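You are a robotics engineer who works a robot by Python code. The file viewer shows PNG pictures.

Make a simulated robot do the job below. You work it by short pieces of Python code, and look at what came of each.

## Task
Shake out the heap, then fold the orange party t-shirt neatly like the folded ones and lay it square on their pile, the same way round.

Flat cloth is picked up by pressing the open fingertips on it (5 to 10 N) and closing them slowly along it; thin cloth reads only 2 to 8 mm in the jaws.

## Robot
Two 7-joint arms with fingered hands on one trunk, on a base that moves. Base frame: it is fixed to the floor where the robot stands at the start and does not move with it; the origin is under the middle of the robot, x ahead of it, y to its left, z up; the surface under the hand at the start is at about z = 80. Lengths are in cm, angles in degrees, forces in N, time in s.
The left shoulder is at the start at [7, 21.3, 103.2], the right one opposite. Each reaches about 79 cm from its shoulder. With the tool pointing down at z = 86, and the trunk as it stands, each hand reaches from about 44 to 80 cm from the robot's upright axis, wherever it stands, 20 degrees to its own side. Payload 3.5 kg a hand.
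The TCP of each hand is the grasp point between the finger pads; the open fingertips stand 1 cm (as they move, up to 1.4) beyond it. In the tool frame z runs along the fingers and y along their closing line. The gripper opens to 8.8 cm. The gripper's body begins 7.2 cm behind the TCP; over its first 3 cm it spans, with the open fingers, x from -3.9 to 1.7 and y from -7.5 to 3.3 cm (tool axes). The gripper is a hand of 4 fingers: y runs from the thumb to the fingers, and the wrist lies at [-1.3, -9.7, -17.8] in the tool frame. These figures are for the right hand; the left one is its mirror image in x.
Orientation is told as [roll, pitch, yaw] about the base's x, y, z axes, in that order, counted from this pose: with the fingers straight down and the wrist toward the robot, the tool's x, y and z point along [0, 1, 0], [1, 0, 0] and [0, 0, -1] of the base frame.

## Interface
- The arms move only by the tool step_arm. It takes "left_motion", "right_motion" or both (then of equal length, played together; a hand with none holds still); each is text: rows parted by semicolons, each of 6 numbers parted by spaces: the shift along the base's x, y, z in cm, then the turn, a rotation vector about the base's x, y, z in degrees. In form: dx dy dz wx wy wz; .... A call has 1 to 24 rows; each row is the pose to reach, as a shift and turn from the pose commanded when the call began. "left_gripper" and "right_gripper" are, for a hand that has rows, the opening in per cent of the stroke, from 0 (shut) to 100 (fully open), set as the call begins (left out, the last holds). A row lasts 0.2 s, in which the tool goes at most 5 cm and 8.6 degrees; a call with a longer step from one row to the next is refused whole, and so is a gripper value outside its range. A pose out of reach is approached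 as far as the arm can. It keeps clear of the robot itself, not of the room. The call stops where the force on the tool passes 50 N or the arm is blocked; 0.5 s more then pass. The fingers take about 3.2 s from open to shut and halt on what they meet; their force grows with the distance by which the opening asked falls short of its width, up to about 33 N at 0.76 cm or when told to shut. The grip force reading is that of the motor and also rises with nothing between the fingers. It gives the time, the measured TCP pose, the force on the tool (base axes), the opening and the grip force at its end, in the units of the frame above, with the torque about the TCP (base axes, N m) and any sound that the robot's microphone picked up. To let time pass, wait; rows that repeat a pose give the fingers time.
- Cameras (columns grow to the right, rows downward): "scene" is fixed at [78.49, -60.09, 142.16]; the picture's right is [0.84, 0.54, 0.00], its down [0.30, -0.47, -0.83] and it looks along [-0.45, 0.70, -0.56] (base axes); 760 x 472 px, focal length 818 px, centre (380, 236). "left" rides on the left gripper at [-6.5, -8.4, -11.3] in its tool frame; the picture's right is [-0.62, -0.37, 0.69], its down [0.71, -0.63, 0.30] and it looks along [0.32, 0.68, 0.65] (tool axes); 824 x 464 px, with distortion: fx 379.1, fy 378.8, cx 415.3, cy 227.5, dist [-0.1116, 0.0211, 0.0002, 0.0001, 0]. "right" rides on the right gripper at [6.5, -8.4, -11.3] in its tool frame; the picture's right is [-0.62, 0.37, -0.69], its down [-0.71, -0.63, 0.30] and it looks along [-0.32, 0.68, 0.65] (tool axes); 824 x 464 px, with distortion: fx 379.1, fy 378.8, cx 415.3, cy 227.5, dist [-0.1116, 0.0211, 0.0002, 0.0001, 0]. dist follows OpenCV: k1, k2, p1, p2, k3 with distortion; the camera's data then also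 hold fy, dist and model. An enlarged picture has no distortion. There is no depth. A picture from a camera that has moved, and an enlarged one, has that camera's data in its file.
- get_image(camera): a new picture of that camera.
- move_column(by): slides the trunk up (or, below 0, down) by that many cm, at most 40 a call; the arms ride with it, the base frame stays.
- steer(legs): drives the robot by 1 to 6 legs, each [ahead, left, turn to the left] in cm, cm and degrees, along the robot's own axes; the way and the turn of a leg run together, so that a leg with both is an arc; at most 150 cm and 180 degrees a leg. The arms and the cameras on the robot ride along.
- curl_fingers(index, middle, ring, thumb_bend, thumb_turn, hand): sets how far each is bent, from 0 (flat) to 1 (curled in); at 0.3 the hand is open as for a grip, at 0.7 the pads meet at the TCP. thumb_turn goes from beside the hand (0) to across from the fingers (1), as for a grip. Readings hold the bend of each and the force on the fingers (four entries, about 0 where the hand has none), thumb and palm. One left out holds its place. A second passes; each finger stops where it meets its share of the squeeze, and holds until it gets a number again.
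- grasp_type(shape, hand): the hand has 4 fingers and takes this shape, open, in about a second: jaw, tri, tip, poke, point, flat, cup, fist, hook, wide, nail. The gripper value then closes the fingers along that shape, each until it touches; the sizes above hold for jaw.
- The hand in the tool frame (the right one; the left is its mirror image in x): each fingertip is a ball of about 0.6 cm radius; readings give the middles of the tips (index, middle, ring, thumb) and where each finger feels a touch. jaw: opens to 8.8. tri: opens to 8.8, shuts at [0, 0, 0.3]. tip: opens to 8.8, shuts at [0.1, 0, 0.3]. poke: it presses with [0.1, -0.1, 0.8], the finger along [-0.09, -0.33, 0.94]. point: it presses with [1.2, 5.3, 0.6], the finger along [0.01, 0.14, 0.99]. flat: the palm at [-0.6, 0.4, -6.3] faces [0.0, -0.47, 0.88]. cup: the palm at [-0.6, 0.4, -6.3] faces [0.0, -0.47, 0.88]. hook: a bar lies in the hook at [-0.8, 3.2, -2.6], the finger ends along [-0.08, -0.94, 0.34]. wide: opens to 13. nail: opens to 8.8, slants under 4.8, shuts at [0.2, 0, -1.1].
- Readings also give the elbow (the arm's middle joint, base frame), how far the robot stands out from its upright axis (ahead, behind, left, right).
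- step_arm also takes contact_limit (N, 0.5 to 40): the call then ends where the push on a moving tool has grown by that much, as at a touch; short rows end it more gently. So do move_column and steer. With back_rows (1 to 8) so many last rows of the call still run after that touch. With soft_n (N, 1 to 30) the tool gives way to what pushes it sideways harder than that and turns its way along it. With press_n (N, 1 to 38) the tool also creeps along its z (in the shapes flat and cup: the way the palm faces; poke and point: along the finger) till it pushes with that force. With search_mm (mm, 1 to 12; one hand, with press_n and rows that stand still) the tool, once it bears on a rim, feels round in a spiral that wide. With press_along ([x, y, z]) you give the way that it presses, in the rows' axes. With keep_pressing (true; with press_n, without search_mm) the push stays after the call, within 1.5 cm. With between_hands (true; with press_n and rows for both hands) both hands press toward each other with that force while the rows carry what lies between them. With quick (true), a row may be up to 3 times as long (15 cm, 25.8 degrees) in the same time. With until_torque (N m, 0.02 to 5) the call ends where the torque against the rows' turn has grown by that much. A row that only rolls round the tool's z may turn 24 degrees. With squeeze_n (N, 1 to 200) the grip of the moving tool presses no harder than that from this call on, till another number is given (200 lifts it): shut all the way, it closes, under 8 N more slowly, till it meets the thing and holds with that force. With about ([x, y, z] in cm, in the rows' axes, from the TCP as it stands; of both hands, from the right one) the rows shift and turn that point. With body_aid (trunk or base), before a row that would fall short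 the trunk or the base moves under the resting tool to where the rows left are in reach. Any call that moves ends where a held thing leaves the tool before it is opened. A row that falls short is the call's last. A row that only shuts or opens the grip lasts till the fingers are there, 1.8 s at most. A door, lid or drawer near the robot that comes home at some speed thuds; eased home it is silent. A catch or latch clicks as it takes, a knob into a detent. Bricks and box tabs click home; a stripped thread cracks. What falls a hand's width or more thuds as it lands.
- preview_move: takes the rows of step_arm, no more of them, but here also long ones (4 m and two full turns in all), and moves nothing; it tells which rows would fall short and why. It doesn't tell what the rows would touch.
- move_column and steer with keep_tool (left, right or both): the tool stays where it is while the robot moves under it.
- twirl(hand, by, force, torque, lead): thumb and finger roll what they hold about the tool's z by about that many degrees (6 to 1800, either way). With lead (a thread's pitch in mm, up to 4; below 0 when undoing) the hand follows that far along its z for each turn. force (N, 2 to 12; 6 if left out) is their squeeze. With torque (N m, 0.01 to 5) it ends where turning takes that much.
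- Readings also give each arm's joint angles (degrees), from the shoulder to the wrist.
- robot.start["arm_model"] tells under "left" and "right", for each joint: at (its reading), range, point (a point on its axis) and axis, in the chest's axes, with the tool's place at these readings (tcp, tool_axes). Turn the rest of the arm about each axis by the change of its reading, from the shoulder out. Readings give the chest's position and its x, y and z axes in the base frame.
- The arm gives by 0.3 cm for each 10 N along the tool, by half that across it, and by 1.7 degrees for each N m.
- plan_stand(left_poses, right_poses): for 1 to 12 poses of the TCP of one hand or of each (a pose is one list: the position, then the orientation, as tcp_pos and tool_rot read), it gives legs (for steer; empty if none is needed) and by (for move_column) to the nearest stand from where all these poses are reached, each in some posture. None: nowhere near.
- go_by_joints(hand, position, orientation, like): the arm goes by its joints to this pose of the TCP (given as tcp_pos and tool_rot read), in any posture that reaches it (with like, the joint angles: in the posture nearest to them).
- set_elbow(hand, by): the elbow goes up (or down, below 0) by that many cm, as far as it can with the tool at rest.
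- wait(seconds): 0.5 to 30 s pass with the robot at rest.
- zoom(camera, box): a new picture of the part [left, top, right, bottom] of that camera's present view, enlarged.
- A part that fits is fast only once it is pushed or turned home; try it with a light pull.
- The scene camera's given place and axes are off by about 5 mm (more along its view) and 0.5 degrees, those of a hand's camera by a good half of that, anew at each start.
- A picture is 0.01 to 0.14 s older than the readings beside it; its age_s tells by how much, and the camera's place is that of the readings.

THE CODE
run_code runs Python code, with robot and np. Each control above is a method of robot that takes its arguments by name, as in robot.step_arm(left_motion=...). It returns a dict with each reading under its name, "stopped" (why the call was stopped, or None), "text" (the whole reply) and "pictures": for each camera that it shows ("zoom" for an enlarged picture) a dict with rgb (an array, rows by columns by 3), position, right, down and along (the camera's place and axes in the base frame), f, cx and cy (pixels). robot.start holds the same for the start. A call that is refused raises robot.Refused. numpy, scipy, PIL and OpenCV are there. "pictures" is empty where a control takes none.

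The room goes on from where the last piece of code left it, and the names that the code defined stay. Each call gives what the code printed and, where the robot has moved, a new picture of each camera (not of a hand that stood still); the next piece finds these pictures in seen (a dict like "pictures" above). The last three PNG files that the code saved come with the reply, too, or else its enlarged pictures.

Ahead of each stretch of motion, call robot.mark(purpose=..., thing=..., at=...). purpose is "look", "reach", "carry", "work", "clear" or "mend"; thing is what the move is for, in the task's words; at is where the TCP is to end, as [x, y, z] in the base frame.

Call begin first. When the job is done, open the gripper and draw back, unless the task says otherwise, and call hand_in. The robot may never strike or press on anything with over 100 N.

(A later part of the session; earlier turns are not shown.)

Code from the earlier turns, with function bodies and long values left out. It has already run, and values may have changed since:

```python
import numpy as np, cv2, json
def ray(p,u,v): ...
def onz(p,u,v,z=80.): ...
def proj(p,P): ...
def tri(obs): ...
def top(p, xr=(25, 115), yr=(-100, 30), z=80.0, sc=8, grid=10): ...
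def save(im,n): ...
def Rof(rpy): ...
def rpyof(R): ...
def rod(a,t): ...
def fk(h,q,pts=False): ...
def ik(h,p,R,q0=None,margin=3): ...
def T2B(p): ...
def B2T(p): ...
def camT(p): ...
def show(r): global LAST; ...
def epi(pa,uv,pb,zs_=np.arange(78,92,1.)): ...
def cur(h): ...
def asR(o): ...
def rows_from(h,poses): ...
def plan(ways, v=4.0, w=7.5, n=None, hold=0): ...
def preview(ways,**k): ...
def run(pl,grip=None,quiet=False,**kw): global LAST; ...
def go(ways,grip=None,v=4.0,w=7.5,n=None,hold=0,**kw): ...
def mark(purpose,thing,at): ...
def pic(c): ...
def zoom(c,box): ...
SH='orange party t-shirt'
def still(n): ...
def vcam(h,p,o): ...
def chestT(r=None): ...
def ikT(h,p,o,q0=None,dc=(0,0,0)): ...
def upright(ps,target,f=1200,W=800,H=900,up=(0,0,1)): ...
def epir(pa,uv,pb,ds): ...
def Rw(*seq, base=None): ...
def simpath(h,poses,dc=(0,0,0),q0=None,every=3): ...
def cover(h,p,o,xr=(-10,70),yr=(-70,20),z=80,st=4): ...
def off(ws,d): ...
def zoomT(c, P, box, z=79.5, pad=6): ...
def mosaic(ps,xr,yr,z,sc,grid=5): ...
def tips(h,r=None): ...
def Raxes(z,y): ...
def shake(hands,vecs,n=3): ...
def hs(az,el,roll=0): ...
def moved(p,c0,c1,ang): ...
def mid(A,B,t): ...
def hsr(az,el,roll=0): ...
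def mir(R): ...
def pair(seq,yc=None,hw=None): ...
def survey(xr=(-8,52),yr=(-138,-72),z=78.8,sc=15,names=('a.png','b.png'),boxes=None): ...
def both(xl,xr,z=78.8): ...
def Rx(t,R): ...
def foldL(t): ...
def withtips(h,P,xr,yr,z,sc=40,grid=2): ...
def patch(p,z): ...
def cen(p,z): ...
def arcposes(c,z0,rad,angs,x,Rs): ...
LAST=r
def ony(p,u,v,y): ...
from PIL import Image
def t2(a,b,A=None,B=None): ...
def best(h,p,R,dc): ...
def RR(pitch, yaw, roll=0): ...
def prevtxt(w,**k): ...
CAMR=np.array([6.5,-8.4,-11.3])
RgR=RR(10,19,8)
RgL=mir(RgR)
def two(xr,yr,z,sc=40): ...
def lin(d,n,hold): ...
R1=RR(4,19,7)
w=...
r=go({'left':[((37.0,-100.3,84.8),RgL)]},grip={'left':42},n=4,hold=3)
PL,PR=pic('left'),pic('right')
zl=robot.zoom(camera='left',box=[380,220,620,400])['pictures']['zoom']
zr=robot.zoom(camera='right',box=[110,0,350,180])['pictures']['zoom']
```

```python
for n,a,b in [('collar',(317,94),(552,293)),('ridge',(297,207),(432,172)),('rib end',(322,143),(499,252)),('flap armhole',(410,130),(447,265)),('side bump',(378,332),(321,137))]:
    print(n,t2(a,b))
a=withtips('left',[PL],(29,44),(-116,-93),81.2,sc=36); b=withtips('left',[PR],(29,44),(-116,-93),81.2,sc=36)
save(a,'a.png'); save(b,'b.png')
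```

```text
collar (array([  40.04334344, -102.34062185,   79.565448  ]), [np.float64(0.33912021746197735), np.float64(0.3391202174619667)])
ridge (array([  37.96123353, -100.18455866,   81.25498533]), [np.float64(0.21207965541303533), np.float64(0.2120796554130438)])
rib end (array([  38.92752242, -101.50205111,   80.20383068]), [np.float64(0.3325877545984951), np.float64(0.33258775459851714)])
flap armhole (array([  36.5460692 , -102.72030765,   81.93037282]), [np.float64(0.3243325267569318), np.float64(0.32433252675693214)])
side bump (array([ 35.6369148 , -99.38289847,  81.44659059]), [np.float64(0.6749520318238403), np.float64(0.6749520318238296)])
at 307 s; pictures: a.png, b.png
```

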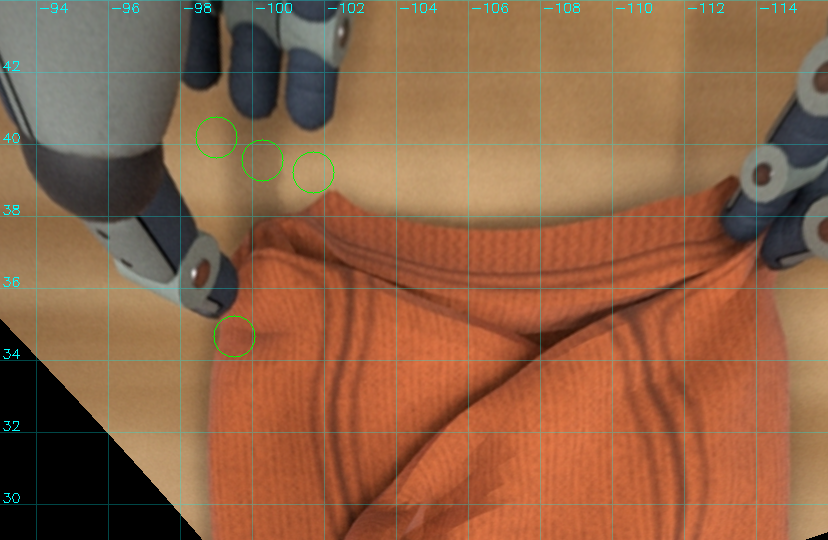

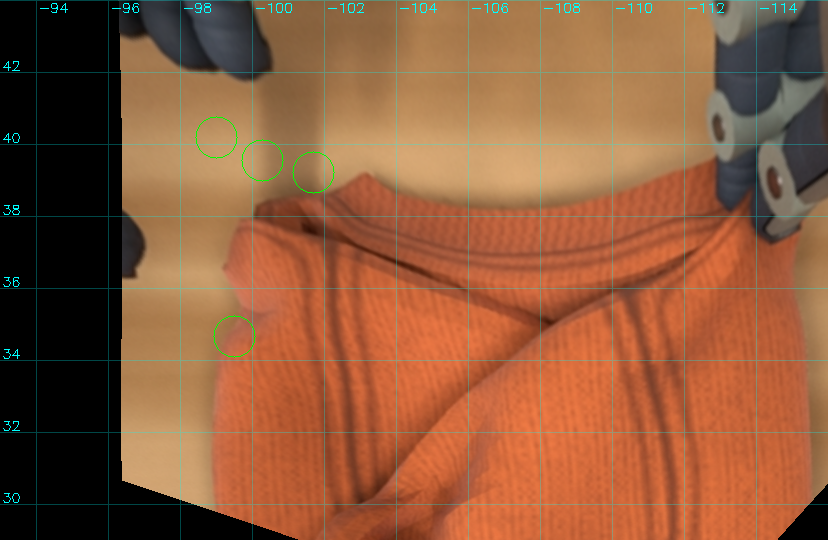

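```python
RgL2=mir(RR(20,13,8))
CAML=CAMR*np.array([-1,1,1])
tp=np.array(LAST['left_fingertips'])
off=tp@RgL2.T; print(np.round(off,2))
P=np.array([35.3,-100.6,0])-off[3]; P[2]=79.83+0.6-off[:,2].min()+0.35
print(P, 'cams',P+RgL2@CAML, cur('right')[0]+cur('right')[1]@CAMR)
w={'left':[(P+np.array([0.3,0,1.6]),RgL2),(P,RgL2)]}
print(prevtxt(w))
mark('mend',SH,P)
r=go(w,v=1.5,quiet=True)
r=robot.step_arm(left_motion=still(4),press_n=4); show(r)
print(np.round(tips('left'),2))
zl=robot.zoom(camera='left',box=[330,170,690,400])['pictures']['zoom']
zr=robot.zoom(camera='right',box=[110,0,350,180])['pictures']['zoom']
Image.fromarray(zl['rgb']).save('a.png'); Image.fromarray(zr['rgb']).save('b.png')
```

```text
[[ 2.11 -1.19 -0.98]
 [ 2.29  0.25 -1.19]
 [ 2.83  1.57 -1.21]
 [-2.4   0.62  0.47]]
[  37.69791175 -101.2152012    81.98988195] cams [  32.31039201 -104.71190082   96.1053955 ] [  28.05475097 -111.61925591   96.00711384]
4 rows: every row is in reach
["left joints allow a turn about the tool's z of: [20.0, -30.0]"]
t 309.9 stopped None
left T [  37.43 -101.19   81.51] rot [ -8.2  18.  -15.8] F [0.1, -0.5, 3.0] w 3.67 gf 0.1 ff [0.0, 2.1, 0.8, 0.0, 0.0, 0.0] q [98.4, -8.7, 20.3, 35.5, 13.4, -43.5, -15.4] elb [  8. -90. 112.]
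right T [  37.34 -113.85   83.81] rot [ 6.5  1.7 19.4] F [-0.1, 0.4, 0.1] w 0.0 gf 32.9 ff [0.0, 0.1, 0.1, 0.0, 0.1, 0.0] q [108.0, 13.8, 41.3, 69.7, 22.2, -8.7, -36.9] elb [   8. -132.  117.]
base T [ -28.17 -105.74] 0.9 chest z 110.31
[[  39.43 -102.35   80.6 ]
 [  39.77 -100.94   80.41]
 [  40.27  -99.62   80.3 ]
 [  35.1  -100.53   82.05]]
at 310 s; pictures: scene, left, a.png, b.png
```

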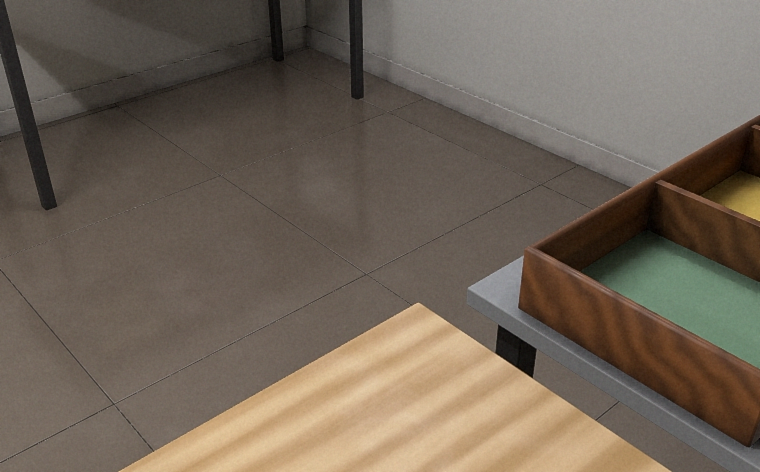

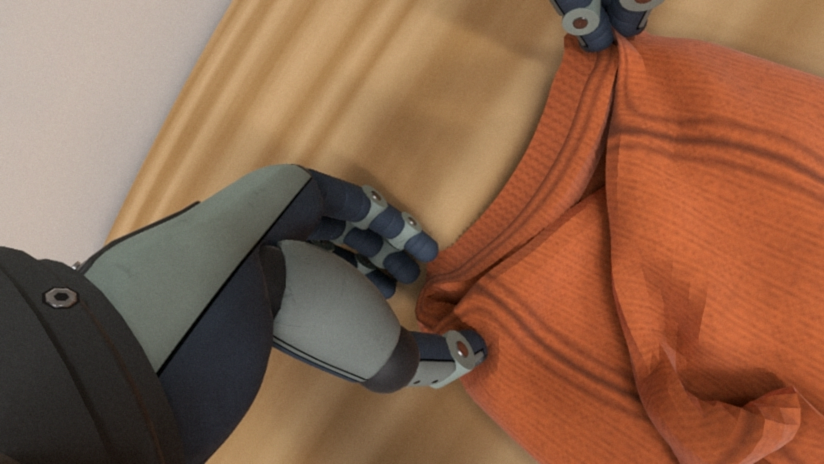

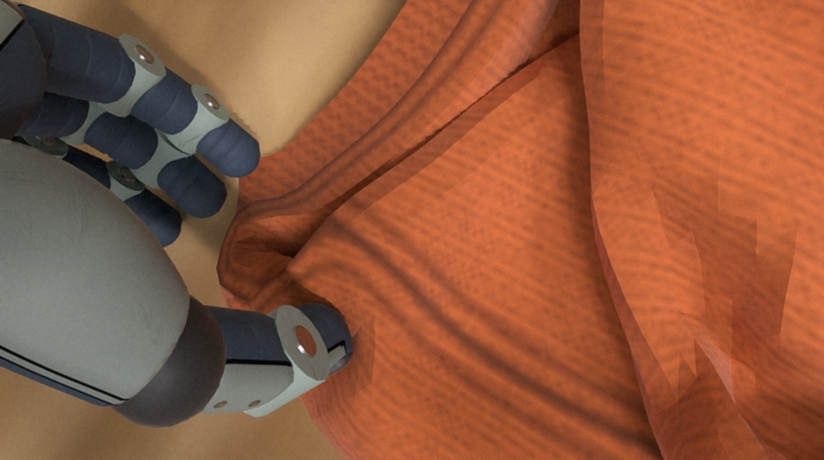

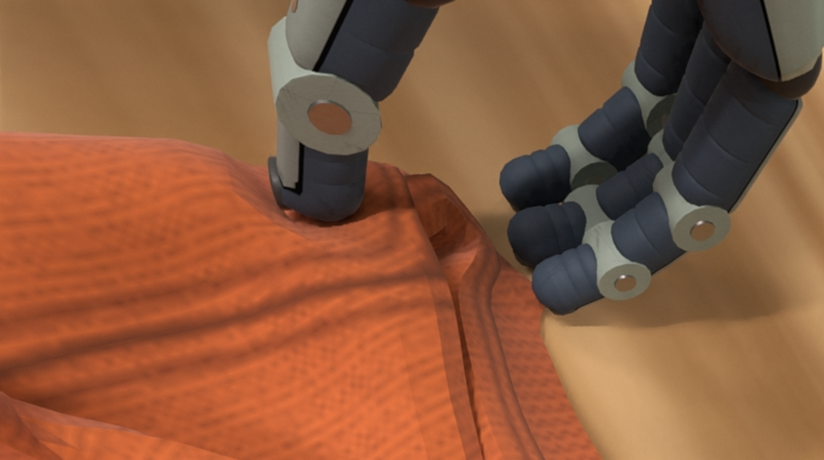

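```python
r=robot.step_arm(left_motion=lin((-1.6,0.45,-0.6),7,4),left_gripper=0,squeeze_n=15); show(r)
print(r['left_fingertips'])
zl=robot.zoom(camera='left',box=[330,170,690,400])['pictures']['zoom']
zr=robot.zoom(camera='right',box=[110,0,350,180])['pictures']['zoom']
Image.fromarray(zl['rgb']).save('a.png'); Image.fromarray(zr['rgb']).save('b.png')
```

```text
t 312.4 stopped None
left T [  35.71 -100.69   80.98] rot [ -8.3  18.1 -15.9] F [-1.5, 0.1, 5.0] w 0.0 gf 14.6 ff [0.0, 0.1, 0.1, 0.1, 0.1, 0.0] q [102.9, -5.9, 22.4, 47.3, 13.7, -36.9, -15.4] elb [  8. -88. 114.]
right T [  37.32 -113.83   83.83] rot [ 6.5  1.7 19.4] F [0.0, 0.7, -0.1] w 0.0 gf 33.1 ff [0.1, 0.1, 0.0, 0.0, 0.1, 0.1] q [107.9, 13.8, 41.3, 69.5, 22.2, -8.8, -36.9] elb [   8. -132.  117.]
base T [ -28.18 -105.74] 0.9 chest z 110.31
[[-0.51, 0.4, 0.46], [0.89, 0.27, 0.41], [2.29, -0.17, -0.04], [-0.16, -1.03, 0.39]]
at 312 s; pictures: scene, left, a.png, b.png
```

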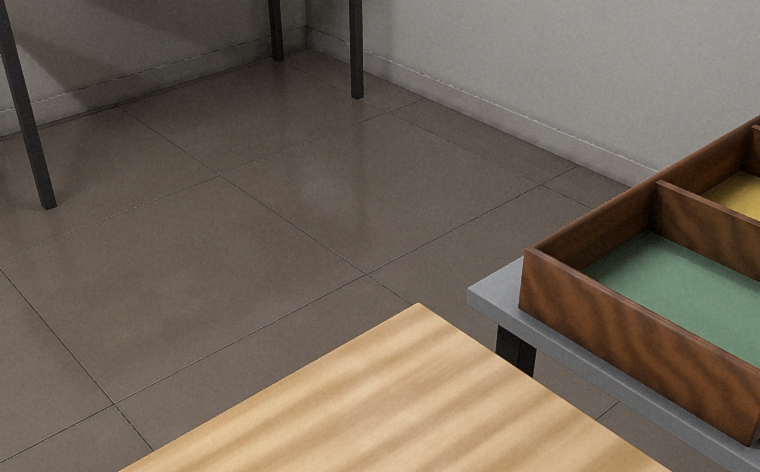

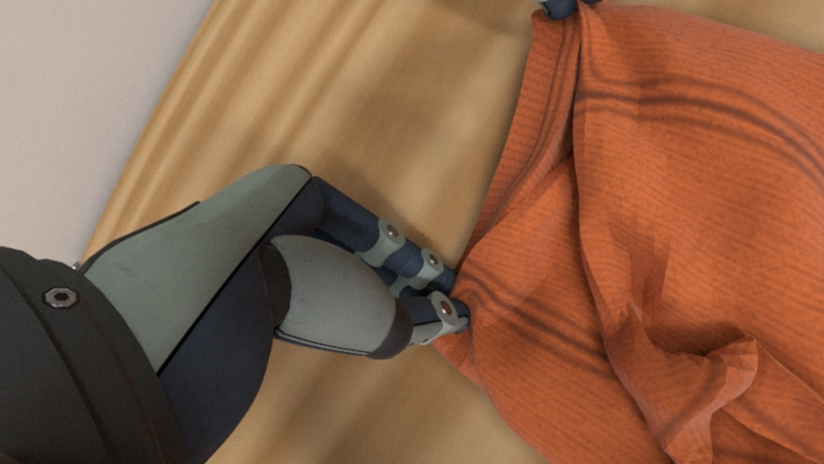

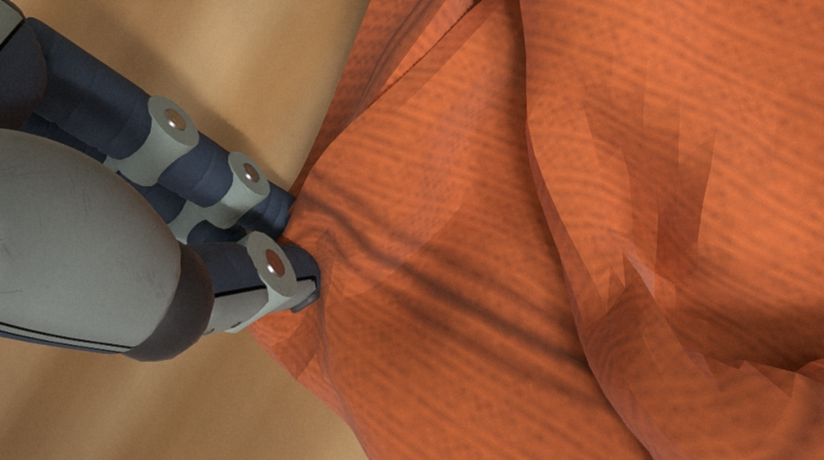

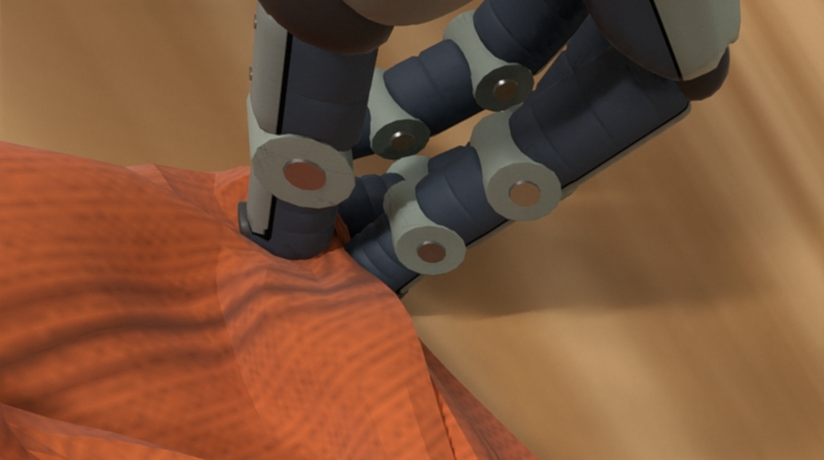

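```python
mark('work',SH,(36.2,-113.7,88))
R2=RR(-4,19,6)
w={'left':[((36.1,-100.8,83.4),mir(RR(12,15,8))),((35.6,-100.8,87.6),mir(R2))],'right':[((37.3,-113.8,85),RR(2,19,7)),((36.4,-113.7,88),R2)]}
r=go(w,v=2.0)
print(r['left_fingertips'],r['right_fingertips'])
```

```text
t 313.8 stopped None
left T [  35.59 -100.77   87.31] rot [ -5.8  -5.7 -18.2] F [-0.3, -0.4, 0.1] w 0.0 gf 14.7 ff [0.1, 0.0, 0.0, 0.0, 0.1, 0.0] q [120.5, 3.4, 25.1, 82.5, 7.0, 0.9, -18.2] elb [  5. -84. 123.]
right T [  36.41 -113.72   87.94] rot [ 5.8 -5.9 18.6] F [0.0, 0.2, -0.1] w 0.0 gf 32.5 ff [0.0, 0.1, 0.0, 0.1, 0.0, 0.0] q [115.0, 19.1, 41.9, 83.0, 20.7, 2.2, -35.4] elb [   6. -135.  120.]
base T [ -28.18 -105.74] 0.9 chest z 110.29
["left joints allow a turn about the tool's z of: [80.0, -70.0]", "right joints allow a turn about the tool's z of: [70.0, -80.0]"]
[[-0.51, 0.4, 0.46], [0.89, 0.27, 0.41], [2.29, -0.17, -0.04], [-0.15, -0.9, 0.28]] [[0.63, 0.46, 0.41], [-0.98, 0.26, 0.28], [-2.28, -0.07, 0.05], [-0.07, -0.36, 0.16]]
at 314 s; pictures: scene, right, left
```

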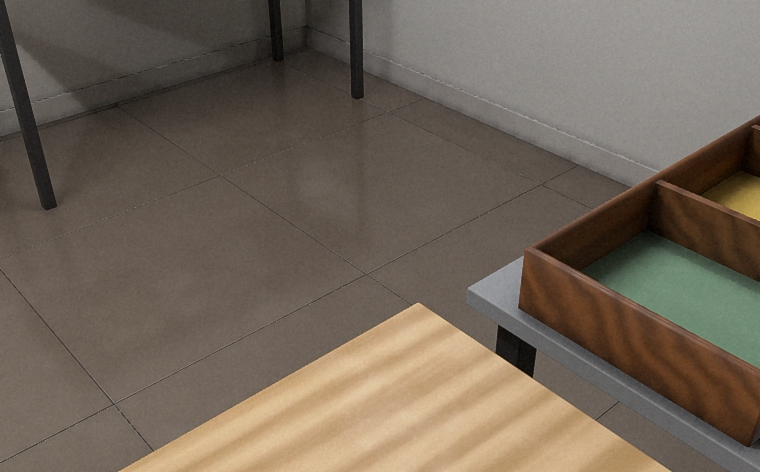

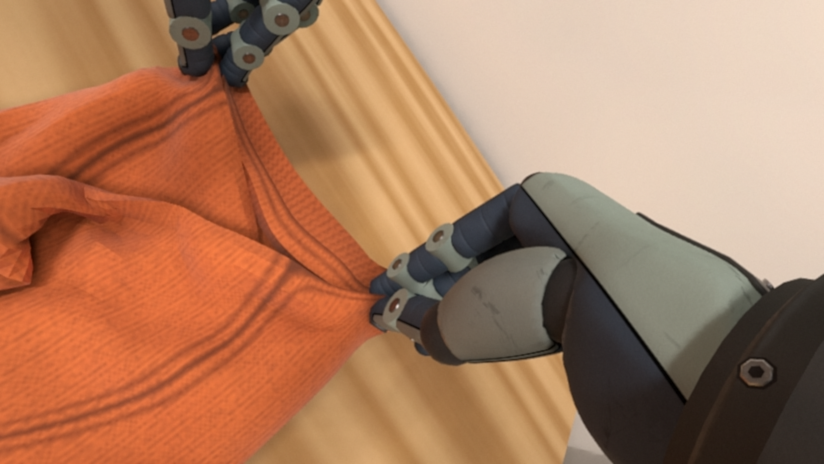

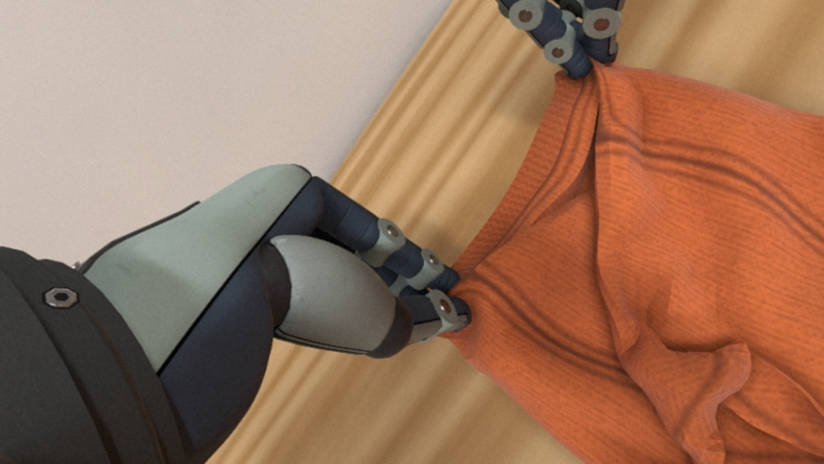

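```python
mark('work',SH,(7,-113.7,93.8))
R3=RR(-16,19,4); R4=RR(-27,19,2)
w={'left':[((33.3,-100.8,91.6),mir(R3)),((28.8,-100.8,93.5),mir(R4))],'right':[((33.9,-113.7,92),R3),((29.3,-113.7,93.9),R4)]}
r=go(w,v=2.5,squeeze_n=15,quiet=True)
print(r['left_fingertips'],r['right_fingertips'])
th=np.radians(0.9); dX,dY=-11.0,0.0
r=robot.steer(legs=[[float(dX*np.cos(th)+dY*np.sin(th)),float(-dX*np.sin(th)+dY*np.cos(th)),0]]); show(r)
print(r['left_fingertips'],r['right_fingertips'])
```

```text
["left joints allow a turn about the tool's z of: [180.0, -150.0]", "right joints allow a turn about the tool's z of: [240.0, -190.0]"]
[[-0.51, 0.4, 0.46], [0.89, 0.27, 0.41], [2.29, -0.17, -0.04], [-0.15, -0.9, 0.28]] [[0.87, 0.21, 0.31], [-0.97, 0.25, 0.38], [-2.28, -0.07, 0.05], [0.04, -0.41, 0.32]]
t 318.7 stopped None
left T [  17.9  -100.86   93.5 ] rot [ -2.  -27.8 -18. ] F [1.3, -0.1, 0.5] w 0.0 gf 15.0 ff [0.0, 0.0, 0.0, 0.0, 0.0, 0.0] q [134.1, 8.0, 25.3, 116.0, 4.2, 41.4, -19.5] elb [-10. -81. 129.]
right T [  18.31 -113.65   93.89] rot [  2.  -27.4  18.2] F [0.1, 0.3, -0.1] w 0.0 gf 13.8 ff [0.0, 0.1, 0.0, 0.1, 0.1, 0.0] q [125.2, 31.4, 40.7, 117.9, 13.8, 40.6, -39.3] elb [  -9. -141.  124.]
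base T [ -38.95 -105.98] 1.0 chest z 110.33
[[-0.51, 0.4, 0.46], [0.89, 0.27, 0.41], [2.29, -0.17, -0.04], [-0.15, -0.9, 0.28]] [[0.92, 0.21, 0.42], [-0.97, 0.25, 0.38], [-2.28, -0.07, 0.05], [0.01, -0.28, 0.23]]
at 319 s; pictures: scene, right, left
```

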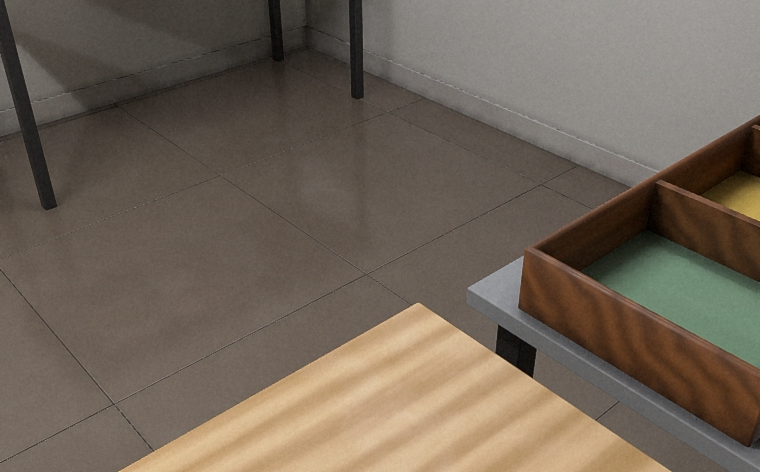

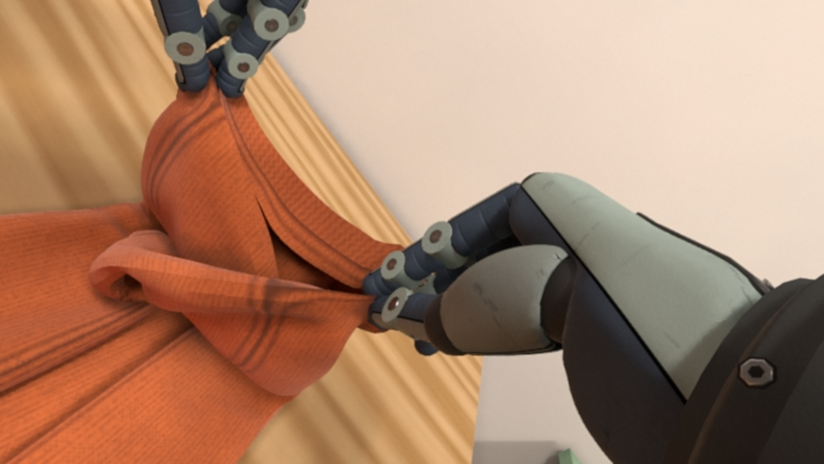

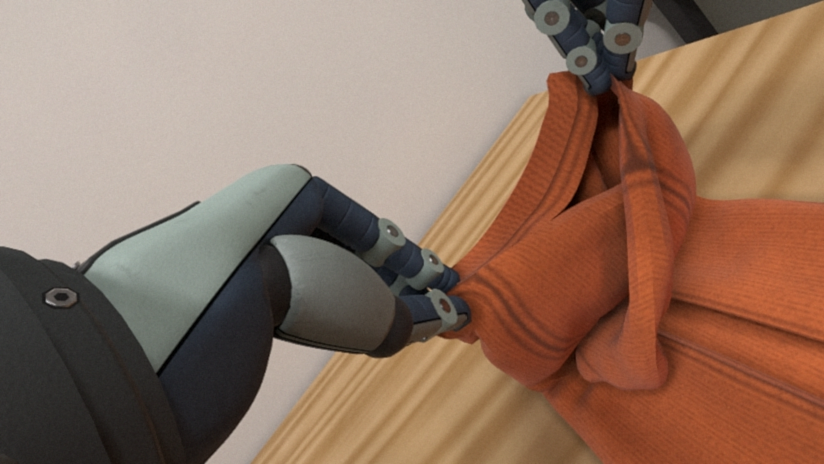

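```python
survey(xr=(-4,32),yr=(-122,-92),z=80.8,sc=24)
PL,PR=pic('left'),pic('right')
for n,P_,uv in [('L crease/L',PL,(545,392)),('R crease/L',PL,(697,198)),('L crease/R',PR,(141,203)),('R crease/R',PR,(285,397))]:
    print(n,np.round(onz(P_,*uv,80.8),1))
```

```text
L crease/L [ 23.  -99.3  80.8]
R crease/L [  22.3 -115.3   80.8]
L crease/R [ 23.3 -99.6  80.8]
R crease/R [  23.5 -115.6   80.8]
at 319 s; pictures: a.png, b.png
```

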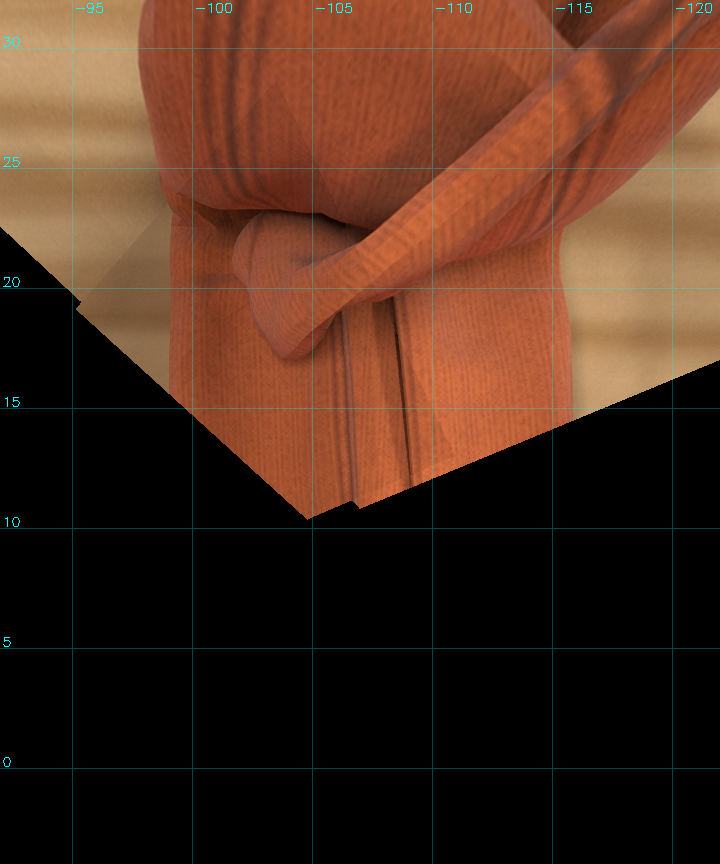

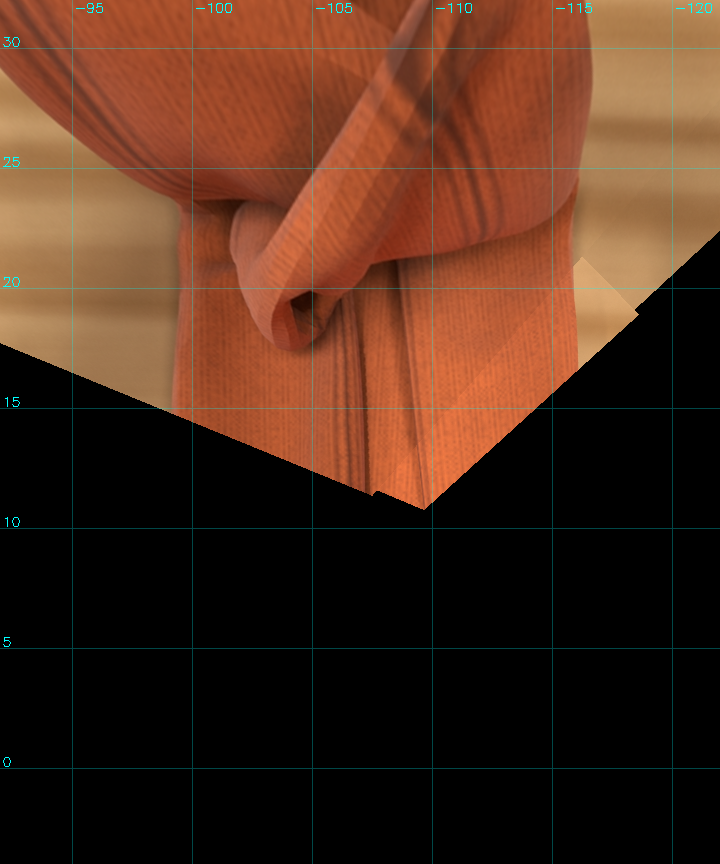

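```python
th=np.radians(1.0); dX,dY=-9.5,-0.3
r=robot.steer(legs=[[float(dX*np.cos(th)+dY*np.sin(th)),float(-dX*np.sin(th)+dY*np.cos(th)),0]]); show(r)
print(r['left_fingertips'],r['right_fingertips'])
survey(xr=(-8,28),yr=(-122,-92),z=80.8,sc=24)
```

```text
t 320.5 stopped None
left T [   8.52 -101.25   93.48] rot [ -2.  -27.8 -18.1] F [1.3, 0.0, 0.1] w 0.0 gf 15.1 ff [0.0, 0.1, 0.1, 0.0, 0.1, 0.1] q [134.1, 8.0, 25.3, 115.9, 4.2, 41.4, -19.5] elb [-19. -82. 129.]
right T [   8.91 -114.04   93.89] rot [  2.  -27.3  18.1] F [0.2, 0.6, -0.4] w 0.0 gf 14.9 ff [0.0, 0.0, 0.0, 0.1, 0.0, 0.1] q [125.2, 31.4, 40.7, 117.8, 13.8, 40.6, -39.3] elb [ -18. -141.  124.]
base T [ -48.34 -106.34] 0.8 chest z 110.33
[[-0.51, 0.4, 0.46], [0.89, 0.27, 0.41], [2.29, -0.17, -0.04], [-0.15, -0.9, 0.28]] [[0.92, 0.21, 0.42], [-0.97, 0.25, 0.38], [-2.28, -0.07, 0.05], [0.01, -0.28, 0.23]]
at 321 s; pictures: scene, right, left, a.png, b.png
```

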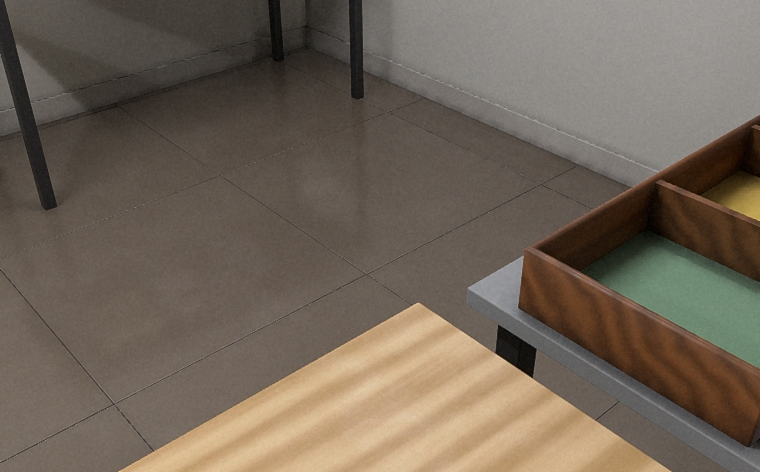

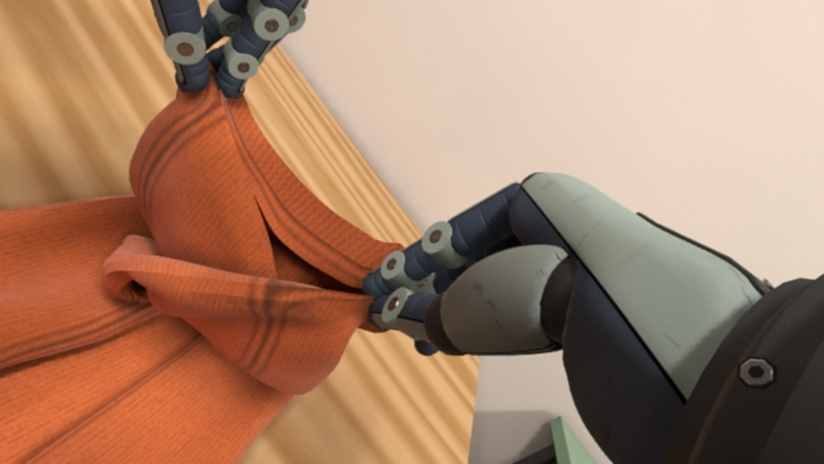

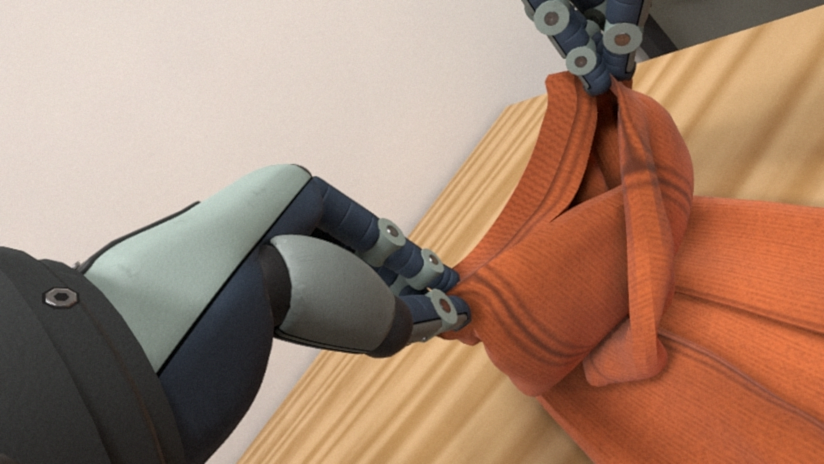

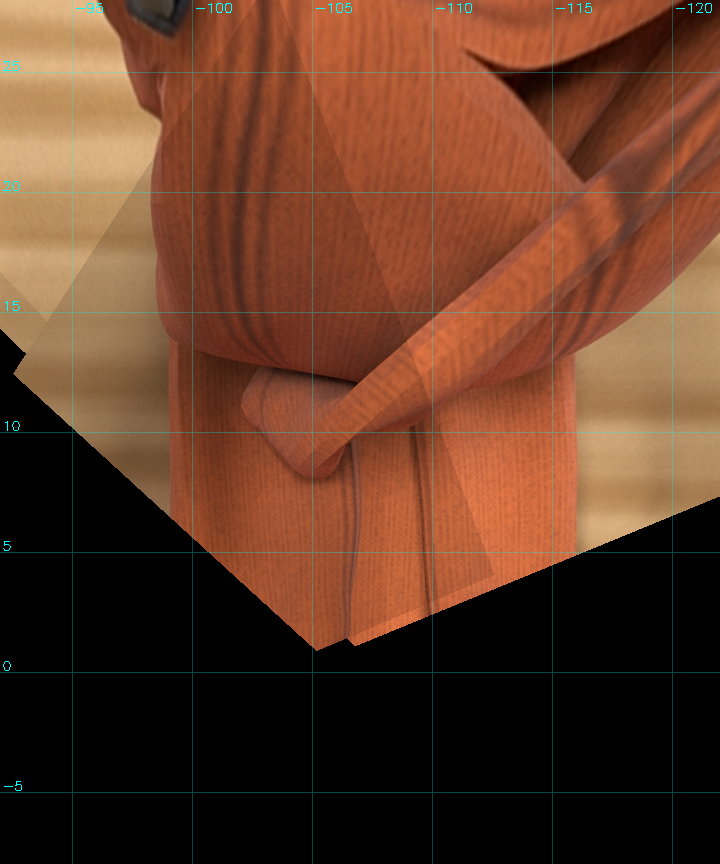

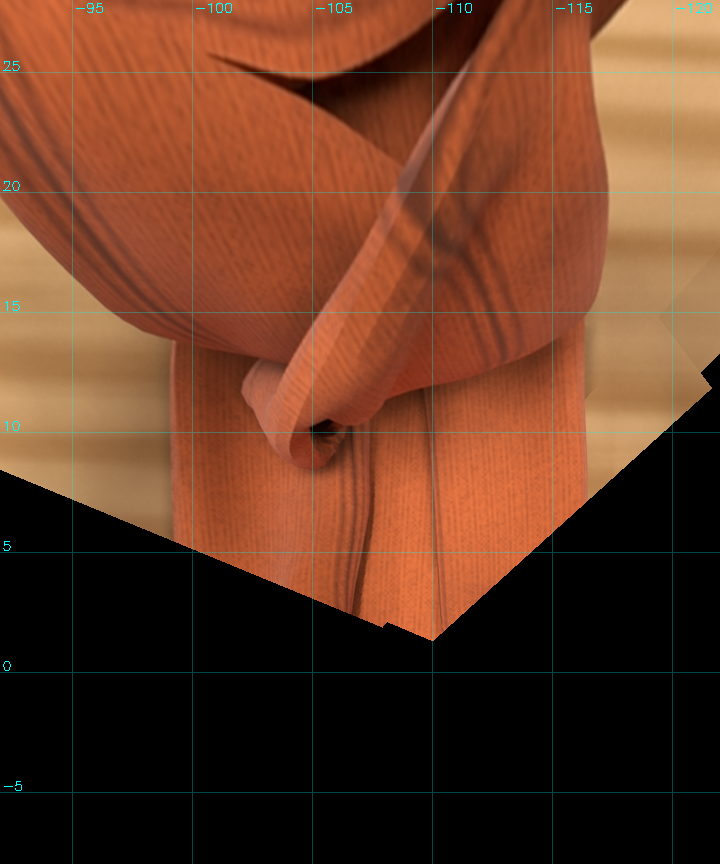

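```python
mark('work',SH,(2.5,-114.1,88))
R5=RR(-42,19,0)
w={'left':[((5.2,-101.2,90.8),mir(RR(-35,19,1))),((2.3,-101.2,87.6),mir(R5))],'right':[((5.3,-114.1,91.2),RR(-35,19,1)),((2.2,-114.1,88),R5)]}
print(prevtxt(w))
r=go(w,v=2.5)
print(r['left_fingertips'],r['right_fingertips'])
```

```text
4 rows: every row is in reach
t 324.0 stopped None
left T [   2.25 -101.09   87.65] rot [  0.2 -41.9 -18.9] F [1.8, -0.3, 0.9] w 0.0 gf 15.1 ff [0.1, 0.1, 0.0, 0.0, 0.0, 0.1] q [82.9, 32.7, 46.0, 123.4, -70.4, 58.4, -130.4] elb [-16. -70. 105.]
right T [   2.12 -114.1    88.06] rot [ -0. -42.  19.] F [0.1, 0.5, -0.1] w 0.0 gf 15.1 ff [0.1, 0.1, 0.0, 0.0, 0.0, 0.0] q [94.7, 30.2, 27.1, 126.5, -81.8, 58.0, -125.3] elb [ -15. -141.  110.]
base T [ -48.34 -106.35] 0.8 chest z 110.33
["left joints allow a turn about the tool's z of: [170.0, -10.0]", "right joints allow a turn about the tool's z of: [0.0, -150.0]"]
[[-0.51, 0.4, 0.46], [0.89, 0.27, 0.41], [2.29, -0.17, -0.04], [-0.15, -0.9, 0.28]] [[0.45, 0.32, 0.36], [-0.99, 0.32, 0.51], [-2.28, -0.07, 0.05], [-0.18, -0.31, 0.28]]
at 324 s; pictures: scene, right, left
```

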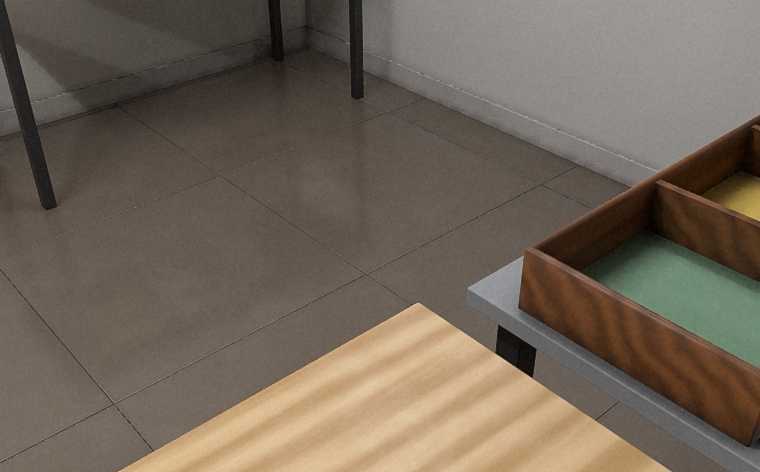

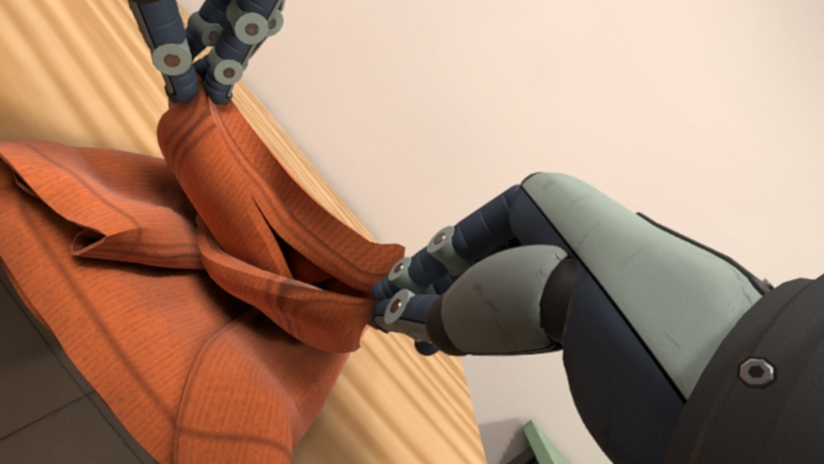

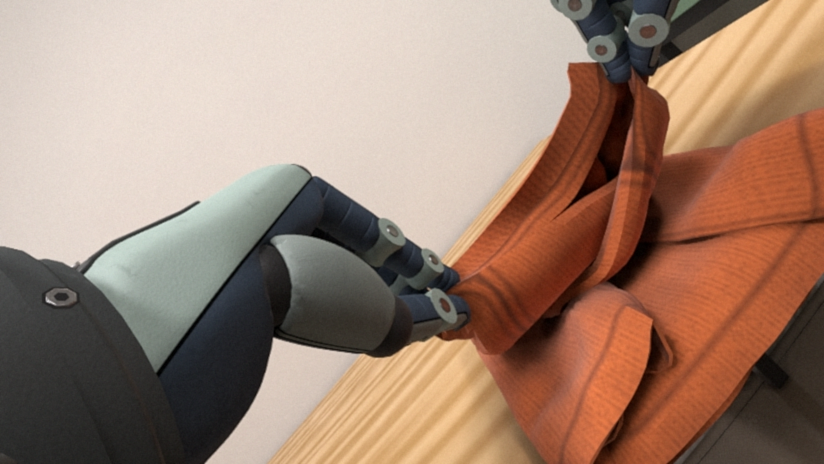

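```python
PL,PR=pic('left'),pic('right')
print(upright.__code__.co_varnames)
a=upright([PL],np.array([0,-107.5,82.]),f=520,W=900,H=640); b=upright([PR],np.array([0,-107.5,82.]),f=520,W=900,H=640)
print(type(a), a.keys() if isinstance(a,dict) else (len(a),))
UL,UR=a,b
save(a['rgb'] if isinstance(a,dict) else a,'a.png'); save(b['rgb'] if isinstance(b,dict) else b,'b.png')
print(PL['position'],PR['position'])
```

```text
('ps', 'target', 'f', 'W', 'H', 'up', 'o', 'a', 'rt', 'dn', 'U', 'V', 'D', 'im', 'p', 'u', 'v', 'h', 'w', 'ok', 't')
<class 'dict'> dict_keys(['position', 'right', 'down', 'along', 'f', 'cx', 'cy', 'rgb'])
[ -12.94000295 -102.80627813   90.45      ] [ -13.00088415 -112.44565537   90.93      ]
at 324 s; pictures: a.png, b.png
```

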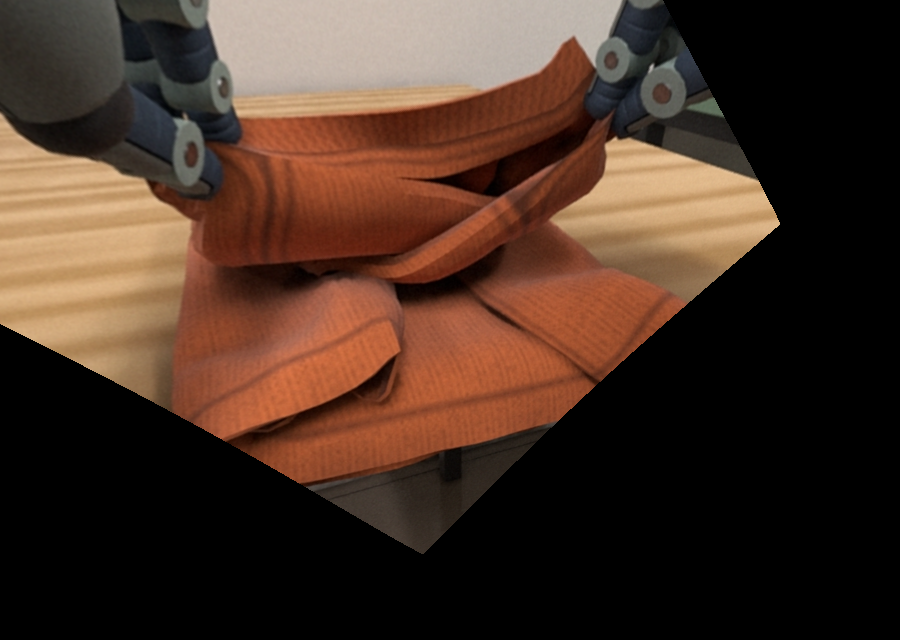

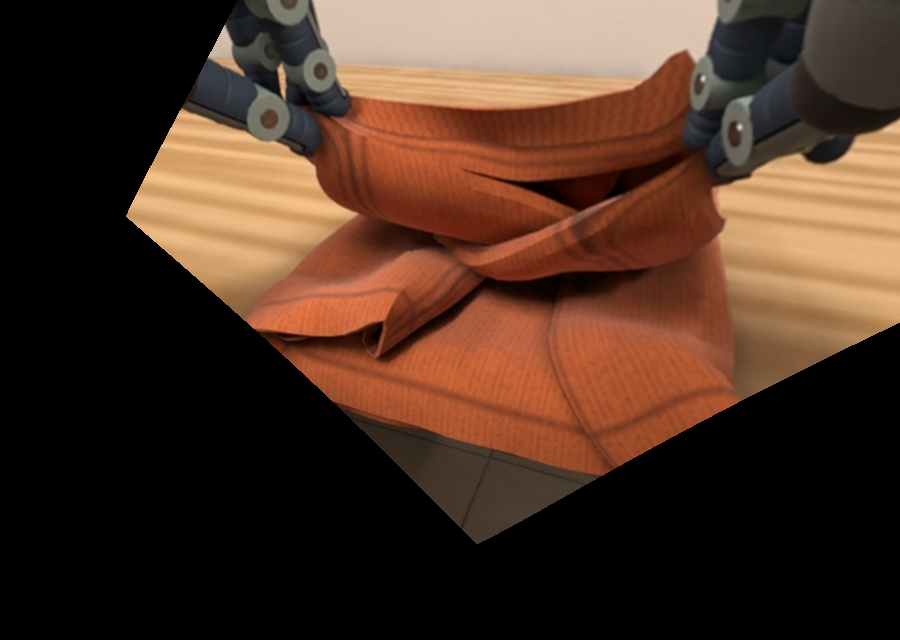

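```python
def ray(p,u,v):
    d=p['along']+p['right']*(u-p['cx'])/p['f']+p['down']*(v-p['cy'])/p['f']; return d/np.linalg.norm(d)
def line3(A,a1,a2,B,b1,b2):
    n=np.cross(ray(B,*b1),ray(B,*b2)); out=[]
    for a in (a1,a2):
        d=ray(A,*a); t=np.dot(B['position']-A['position'],n)/np.dot(d,n); out.append(A['position']+t*d)
    return np.round(out,1)
for n,a,b in [('L flap tip',(399,351),(384,322)),('L flap seam bottom',(384,402),(376,357)),('R seam x stitch',(590,378),(585,432)),('L flap stitch',(392,321),(402,290)),('R collar tip',(574,38),(686,51)),('flap cross',(493,203),(576,210))]:
    print(n,tri([(UL,*a),(UR,*b)]))
print(line3(UL,(310,482),(555,422),UR,(335,400),(600,476)))
print(line3(UL,(300,437),(570,381),UR,(300,356),(570,430)))
for u,v in [(172,415),(178,340)]: print(onz(UL,u,v,80.3))
for u,v in [(735,370),(730,300),(742,403)]: print(onz(UR,u,v,80.3))
```

```text
L flap tip (array([  -0.90455223, -105.60181518,   81.95509905]), [np.float64(0.06801339285084848), np.float64(0.0680133928508409)])
L flap seam bottom (array([  -0.75620076, -105.0608717 ,   80.21774583]), [np.float64(0.16295815589911553), np.float64(0.16295815589911672)])
R seam x stitch (array([  -1.06770545, -112.2066732 ,   79.49314235]), [np.float64(0.18717952066926954), np.float64(0.1871795206692829)])
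L flap stitch (array([   0.22755413, -105.69766138,   82.41358785]), [np.float64(0.17586394179617545), np.float64(0.17586394179617304)])
R collar tip (array([   3.17217736, -112.78996865,   89.49015576]), [np.float64(0.03625870708267484), np.float64(0.03625870708269109)])
flap cross (array([   3.77029429, -110.49222799,   84.45537679]), [np.float64(0.2554586891544363), np.float64(0.2554586891544527)])
[[  60.7 -101.    11.9]
 [-574.2  290.4  699.9]]
[[   5.  -102.3   74.2]
 [  13.  -121.8   66.2]]
[  0.42071632 -99.14969159  80.3       ]
[  4.59797701 -99.00902001  80.3       ]
[   2.96299454 -116.40793259   80.3       ]
[   7.87480843 -116.56239643   80.3       ]
[   1.26962667 -116.4846135    80.3       ]
at 324 s; pictures: none, as the robot has not moved
```

```python
for (u,v) in [(310,482),(450,448),(555,422)]:
    print([np.round(onz(UL,u,v,z),1).tolist() for z in (78.4,78.8,79.3)])
R6=RR(-56,19,0)
w={'left':[((0.2,-101.25,85.2),mir(RR(-50,19,0))),((-1.0,-101.3,83.0),mir(R6))],'right':[((0,-114.2,85.6),RR(-50,19,0)),((-1.4,-114.25,83.4),R6)]}
preview(w)
```

```text
[[-1.6, -102.5, 78.4], [-2.0, -102.5, 78.8], [-2.5, -102.6, 79.3]]
[[-1.8, -106.9, 78.4], [-2.1, -106.7, 78.8], [-2.6, -106.6, 79.3]]
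[[-1.8, -110.6, 78.4], [-2.2, -110.3, 78.8], [-2.7, -110.0, 79.3]]
4 rows: every row is in reach
left fingertips at the last pose, as now bent (base frame): [[10.0, -88.1, 83.1], [10.7, -86.9, 83.0], [11.1, -85.4, 82.8], [9.5, -87.3, 82.1]]
right fingertips at the last pose, as now bent (base frame): [[6.3, -99.1, 83.4], [6.4, -100.5, 83.4], [5.9, -101.9, 83.3], [5.9, -99.7, 83.0]]
at 324 s; pictures: scene
```

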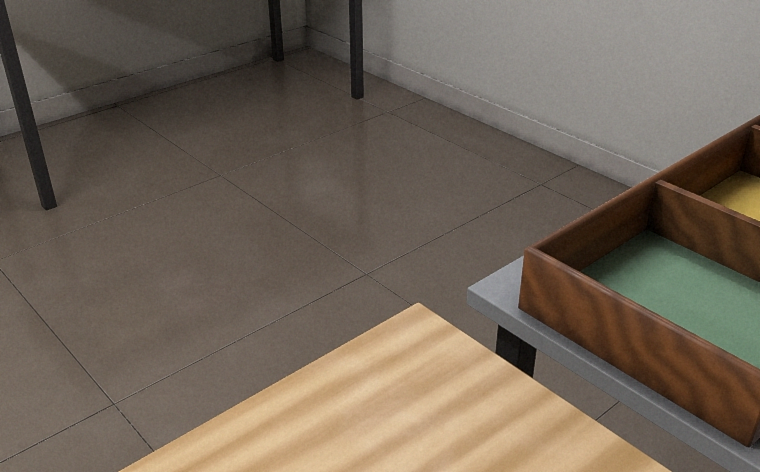

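```python
mark('work',SH,(-1.5,-114.3,83.2))
R6=RR(-68,19,0)
w={'left':[((0.1,-101.25,85.2),mir(RR(-55,19,0))),((-1.1,-101.3,82.9),mir(R6))],'right':[((-0.1,-114.2,85.6),RR(-55,19,0)),((-1.5,-114.25,83.2),R6)]}
t=prevtxt(w); print(t)
assert 'every row' in t
r=go(w,v=2.0)
print(r['left_fingertips'],r['right_fingertips'])
PL,PR=pic('left'),pic('right')
UL=upright([PL],np.array([0,-107.5,82.]),f=520,W=900,H=640); UR=upright([PR],np.array([0,-107.5,82.]),f=520,W=900,H=640)
save(UL['rgb'],'a.png'); save(UR['rgb'],'b.png')
```

```text
5 rows: every row is in reach
t 325.4 stopped None
left T [  -1.15 -101.35   82.94] rot [ -0.1 -68.1 -19.2] F [2.3, -0.1, 1.0] w 0.0 gf 14.9 ff [0.0, 0.0, 0.0, 0.0, 0.1, 0.0] q [40.0, 31.3, 69.3, 104.1, -83.9, 10.6, -150.9] elb [-26. -72.  89.]
right T [  -1.52 -114.25   83.18] rot [ -0.3 -68.3  19.3] F [0.2, 0.5, 0.0] w 0.0 gf 15.4 ff [0.0, 0.0, 0.0, 0.0, 0.0, 0.0] q [37.9, 38.4, 70.9, 108.2, -83.9, 7.4, -150.3] elb [ -26. -144.   90.]
base T [ -48.34 -106.35] 0.8 chest z 110.31
["left joints allow a turn about the tool's z of: [140.0, -80.0]", "right joints allow a turn about the tool's z of: [90.0, -50.0]"]
[[-0.51, 0.4, 0.46], [0.89, 0.27, 0.41], [2.29, -0.17, -0.04], [-0.15, -0.9, 0.28]] [[0.45, 0.15, 0.32], [-0.99, 0.32, 0.51], [-2.28, -0.07, 0.05], [-0.09, -0.32, 0.29]]
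at 326 s; pictures: scene, right, left, a.png, b.png
```

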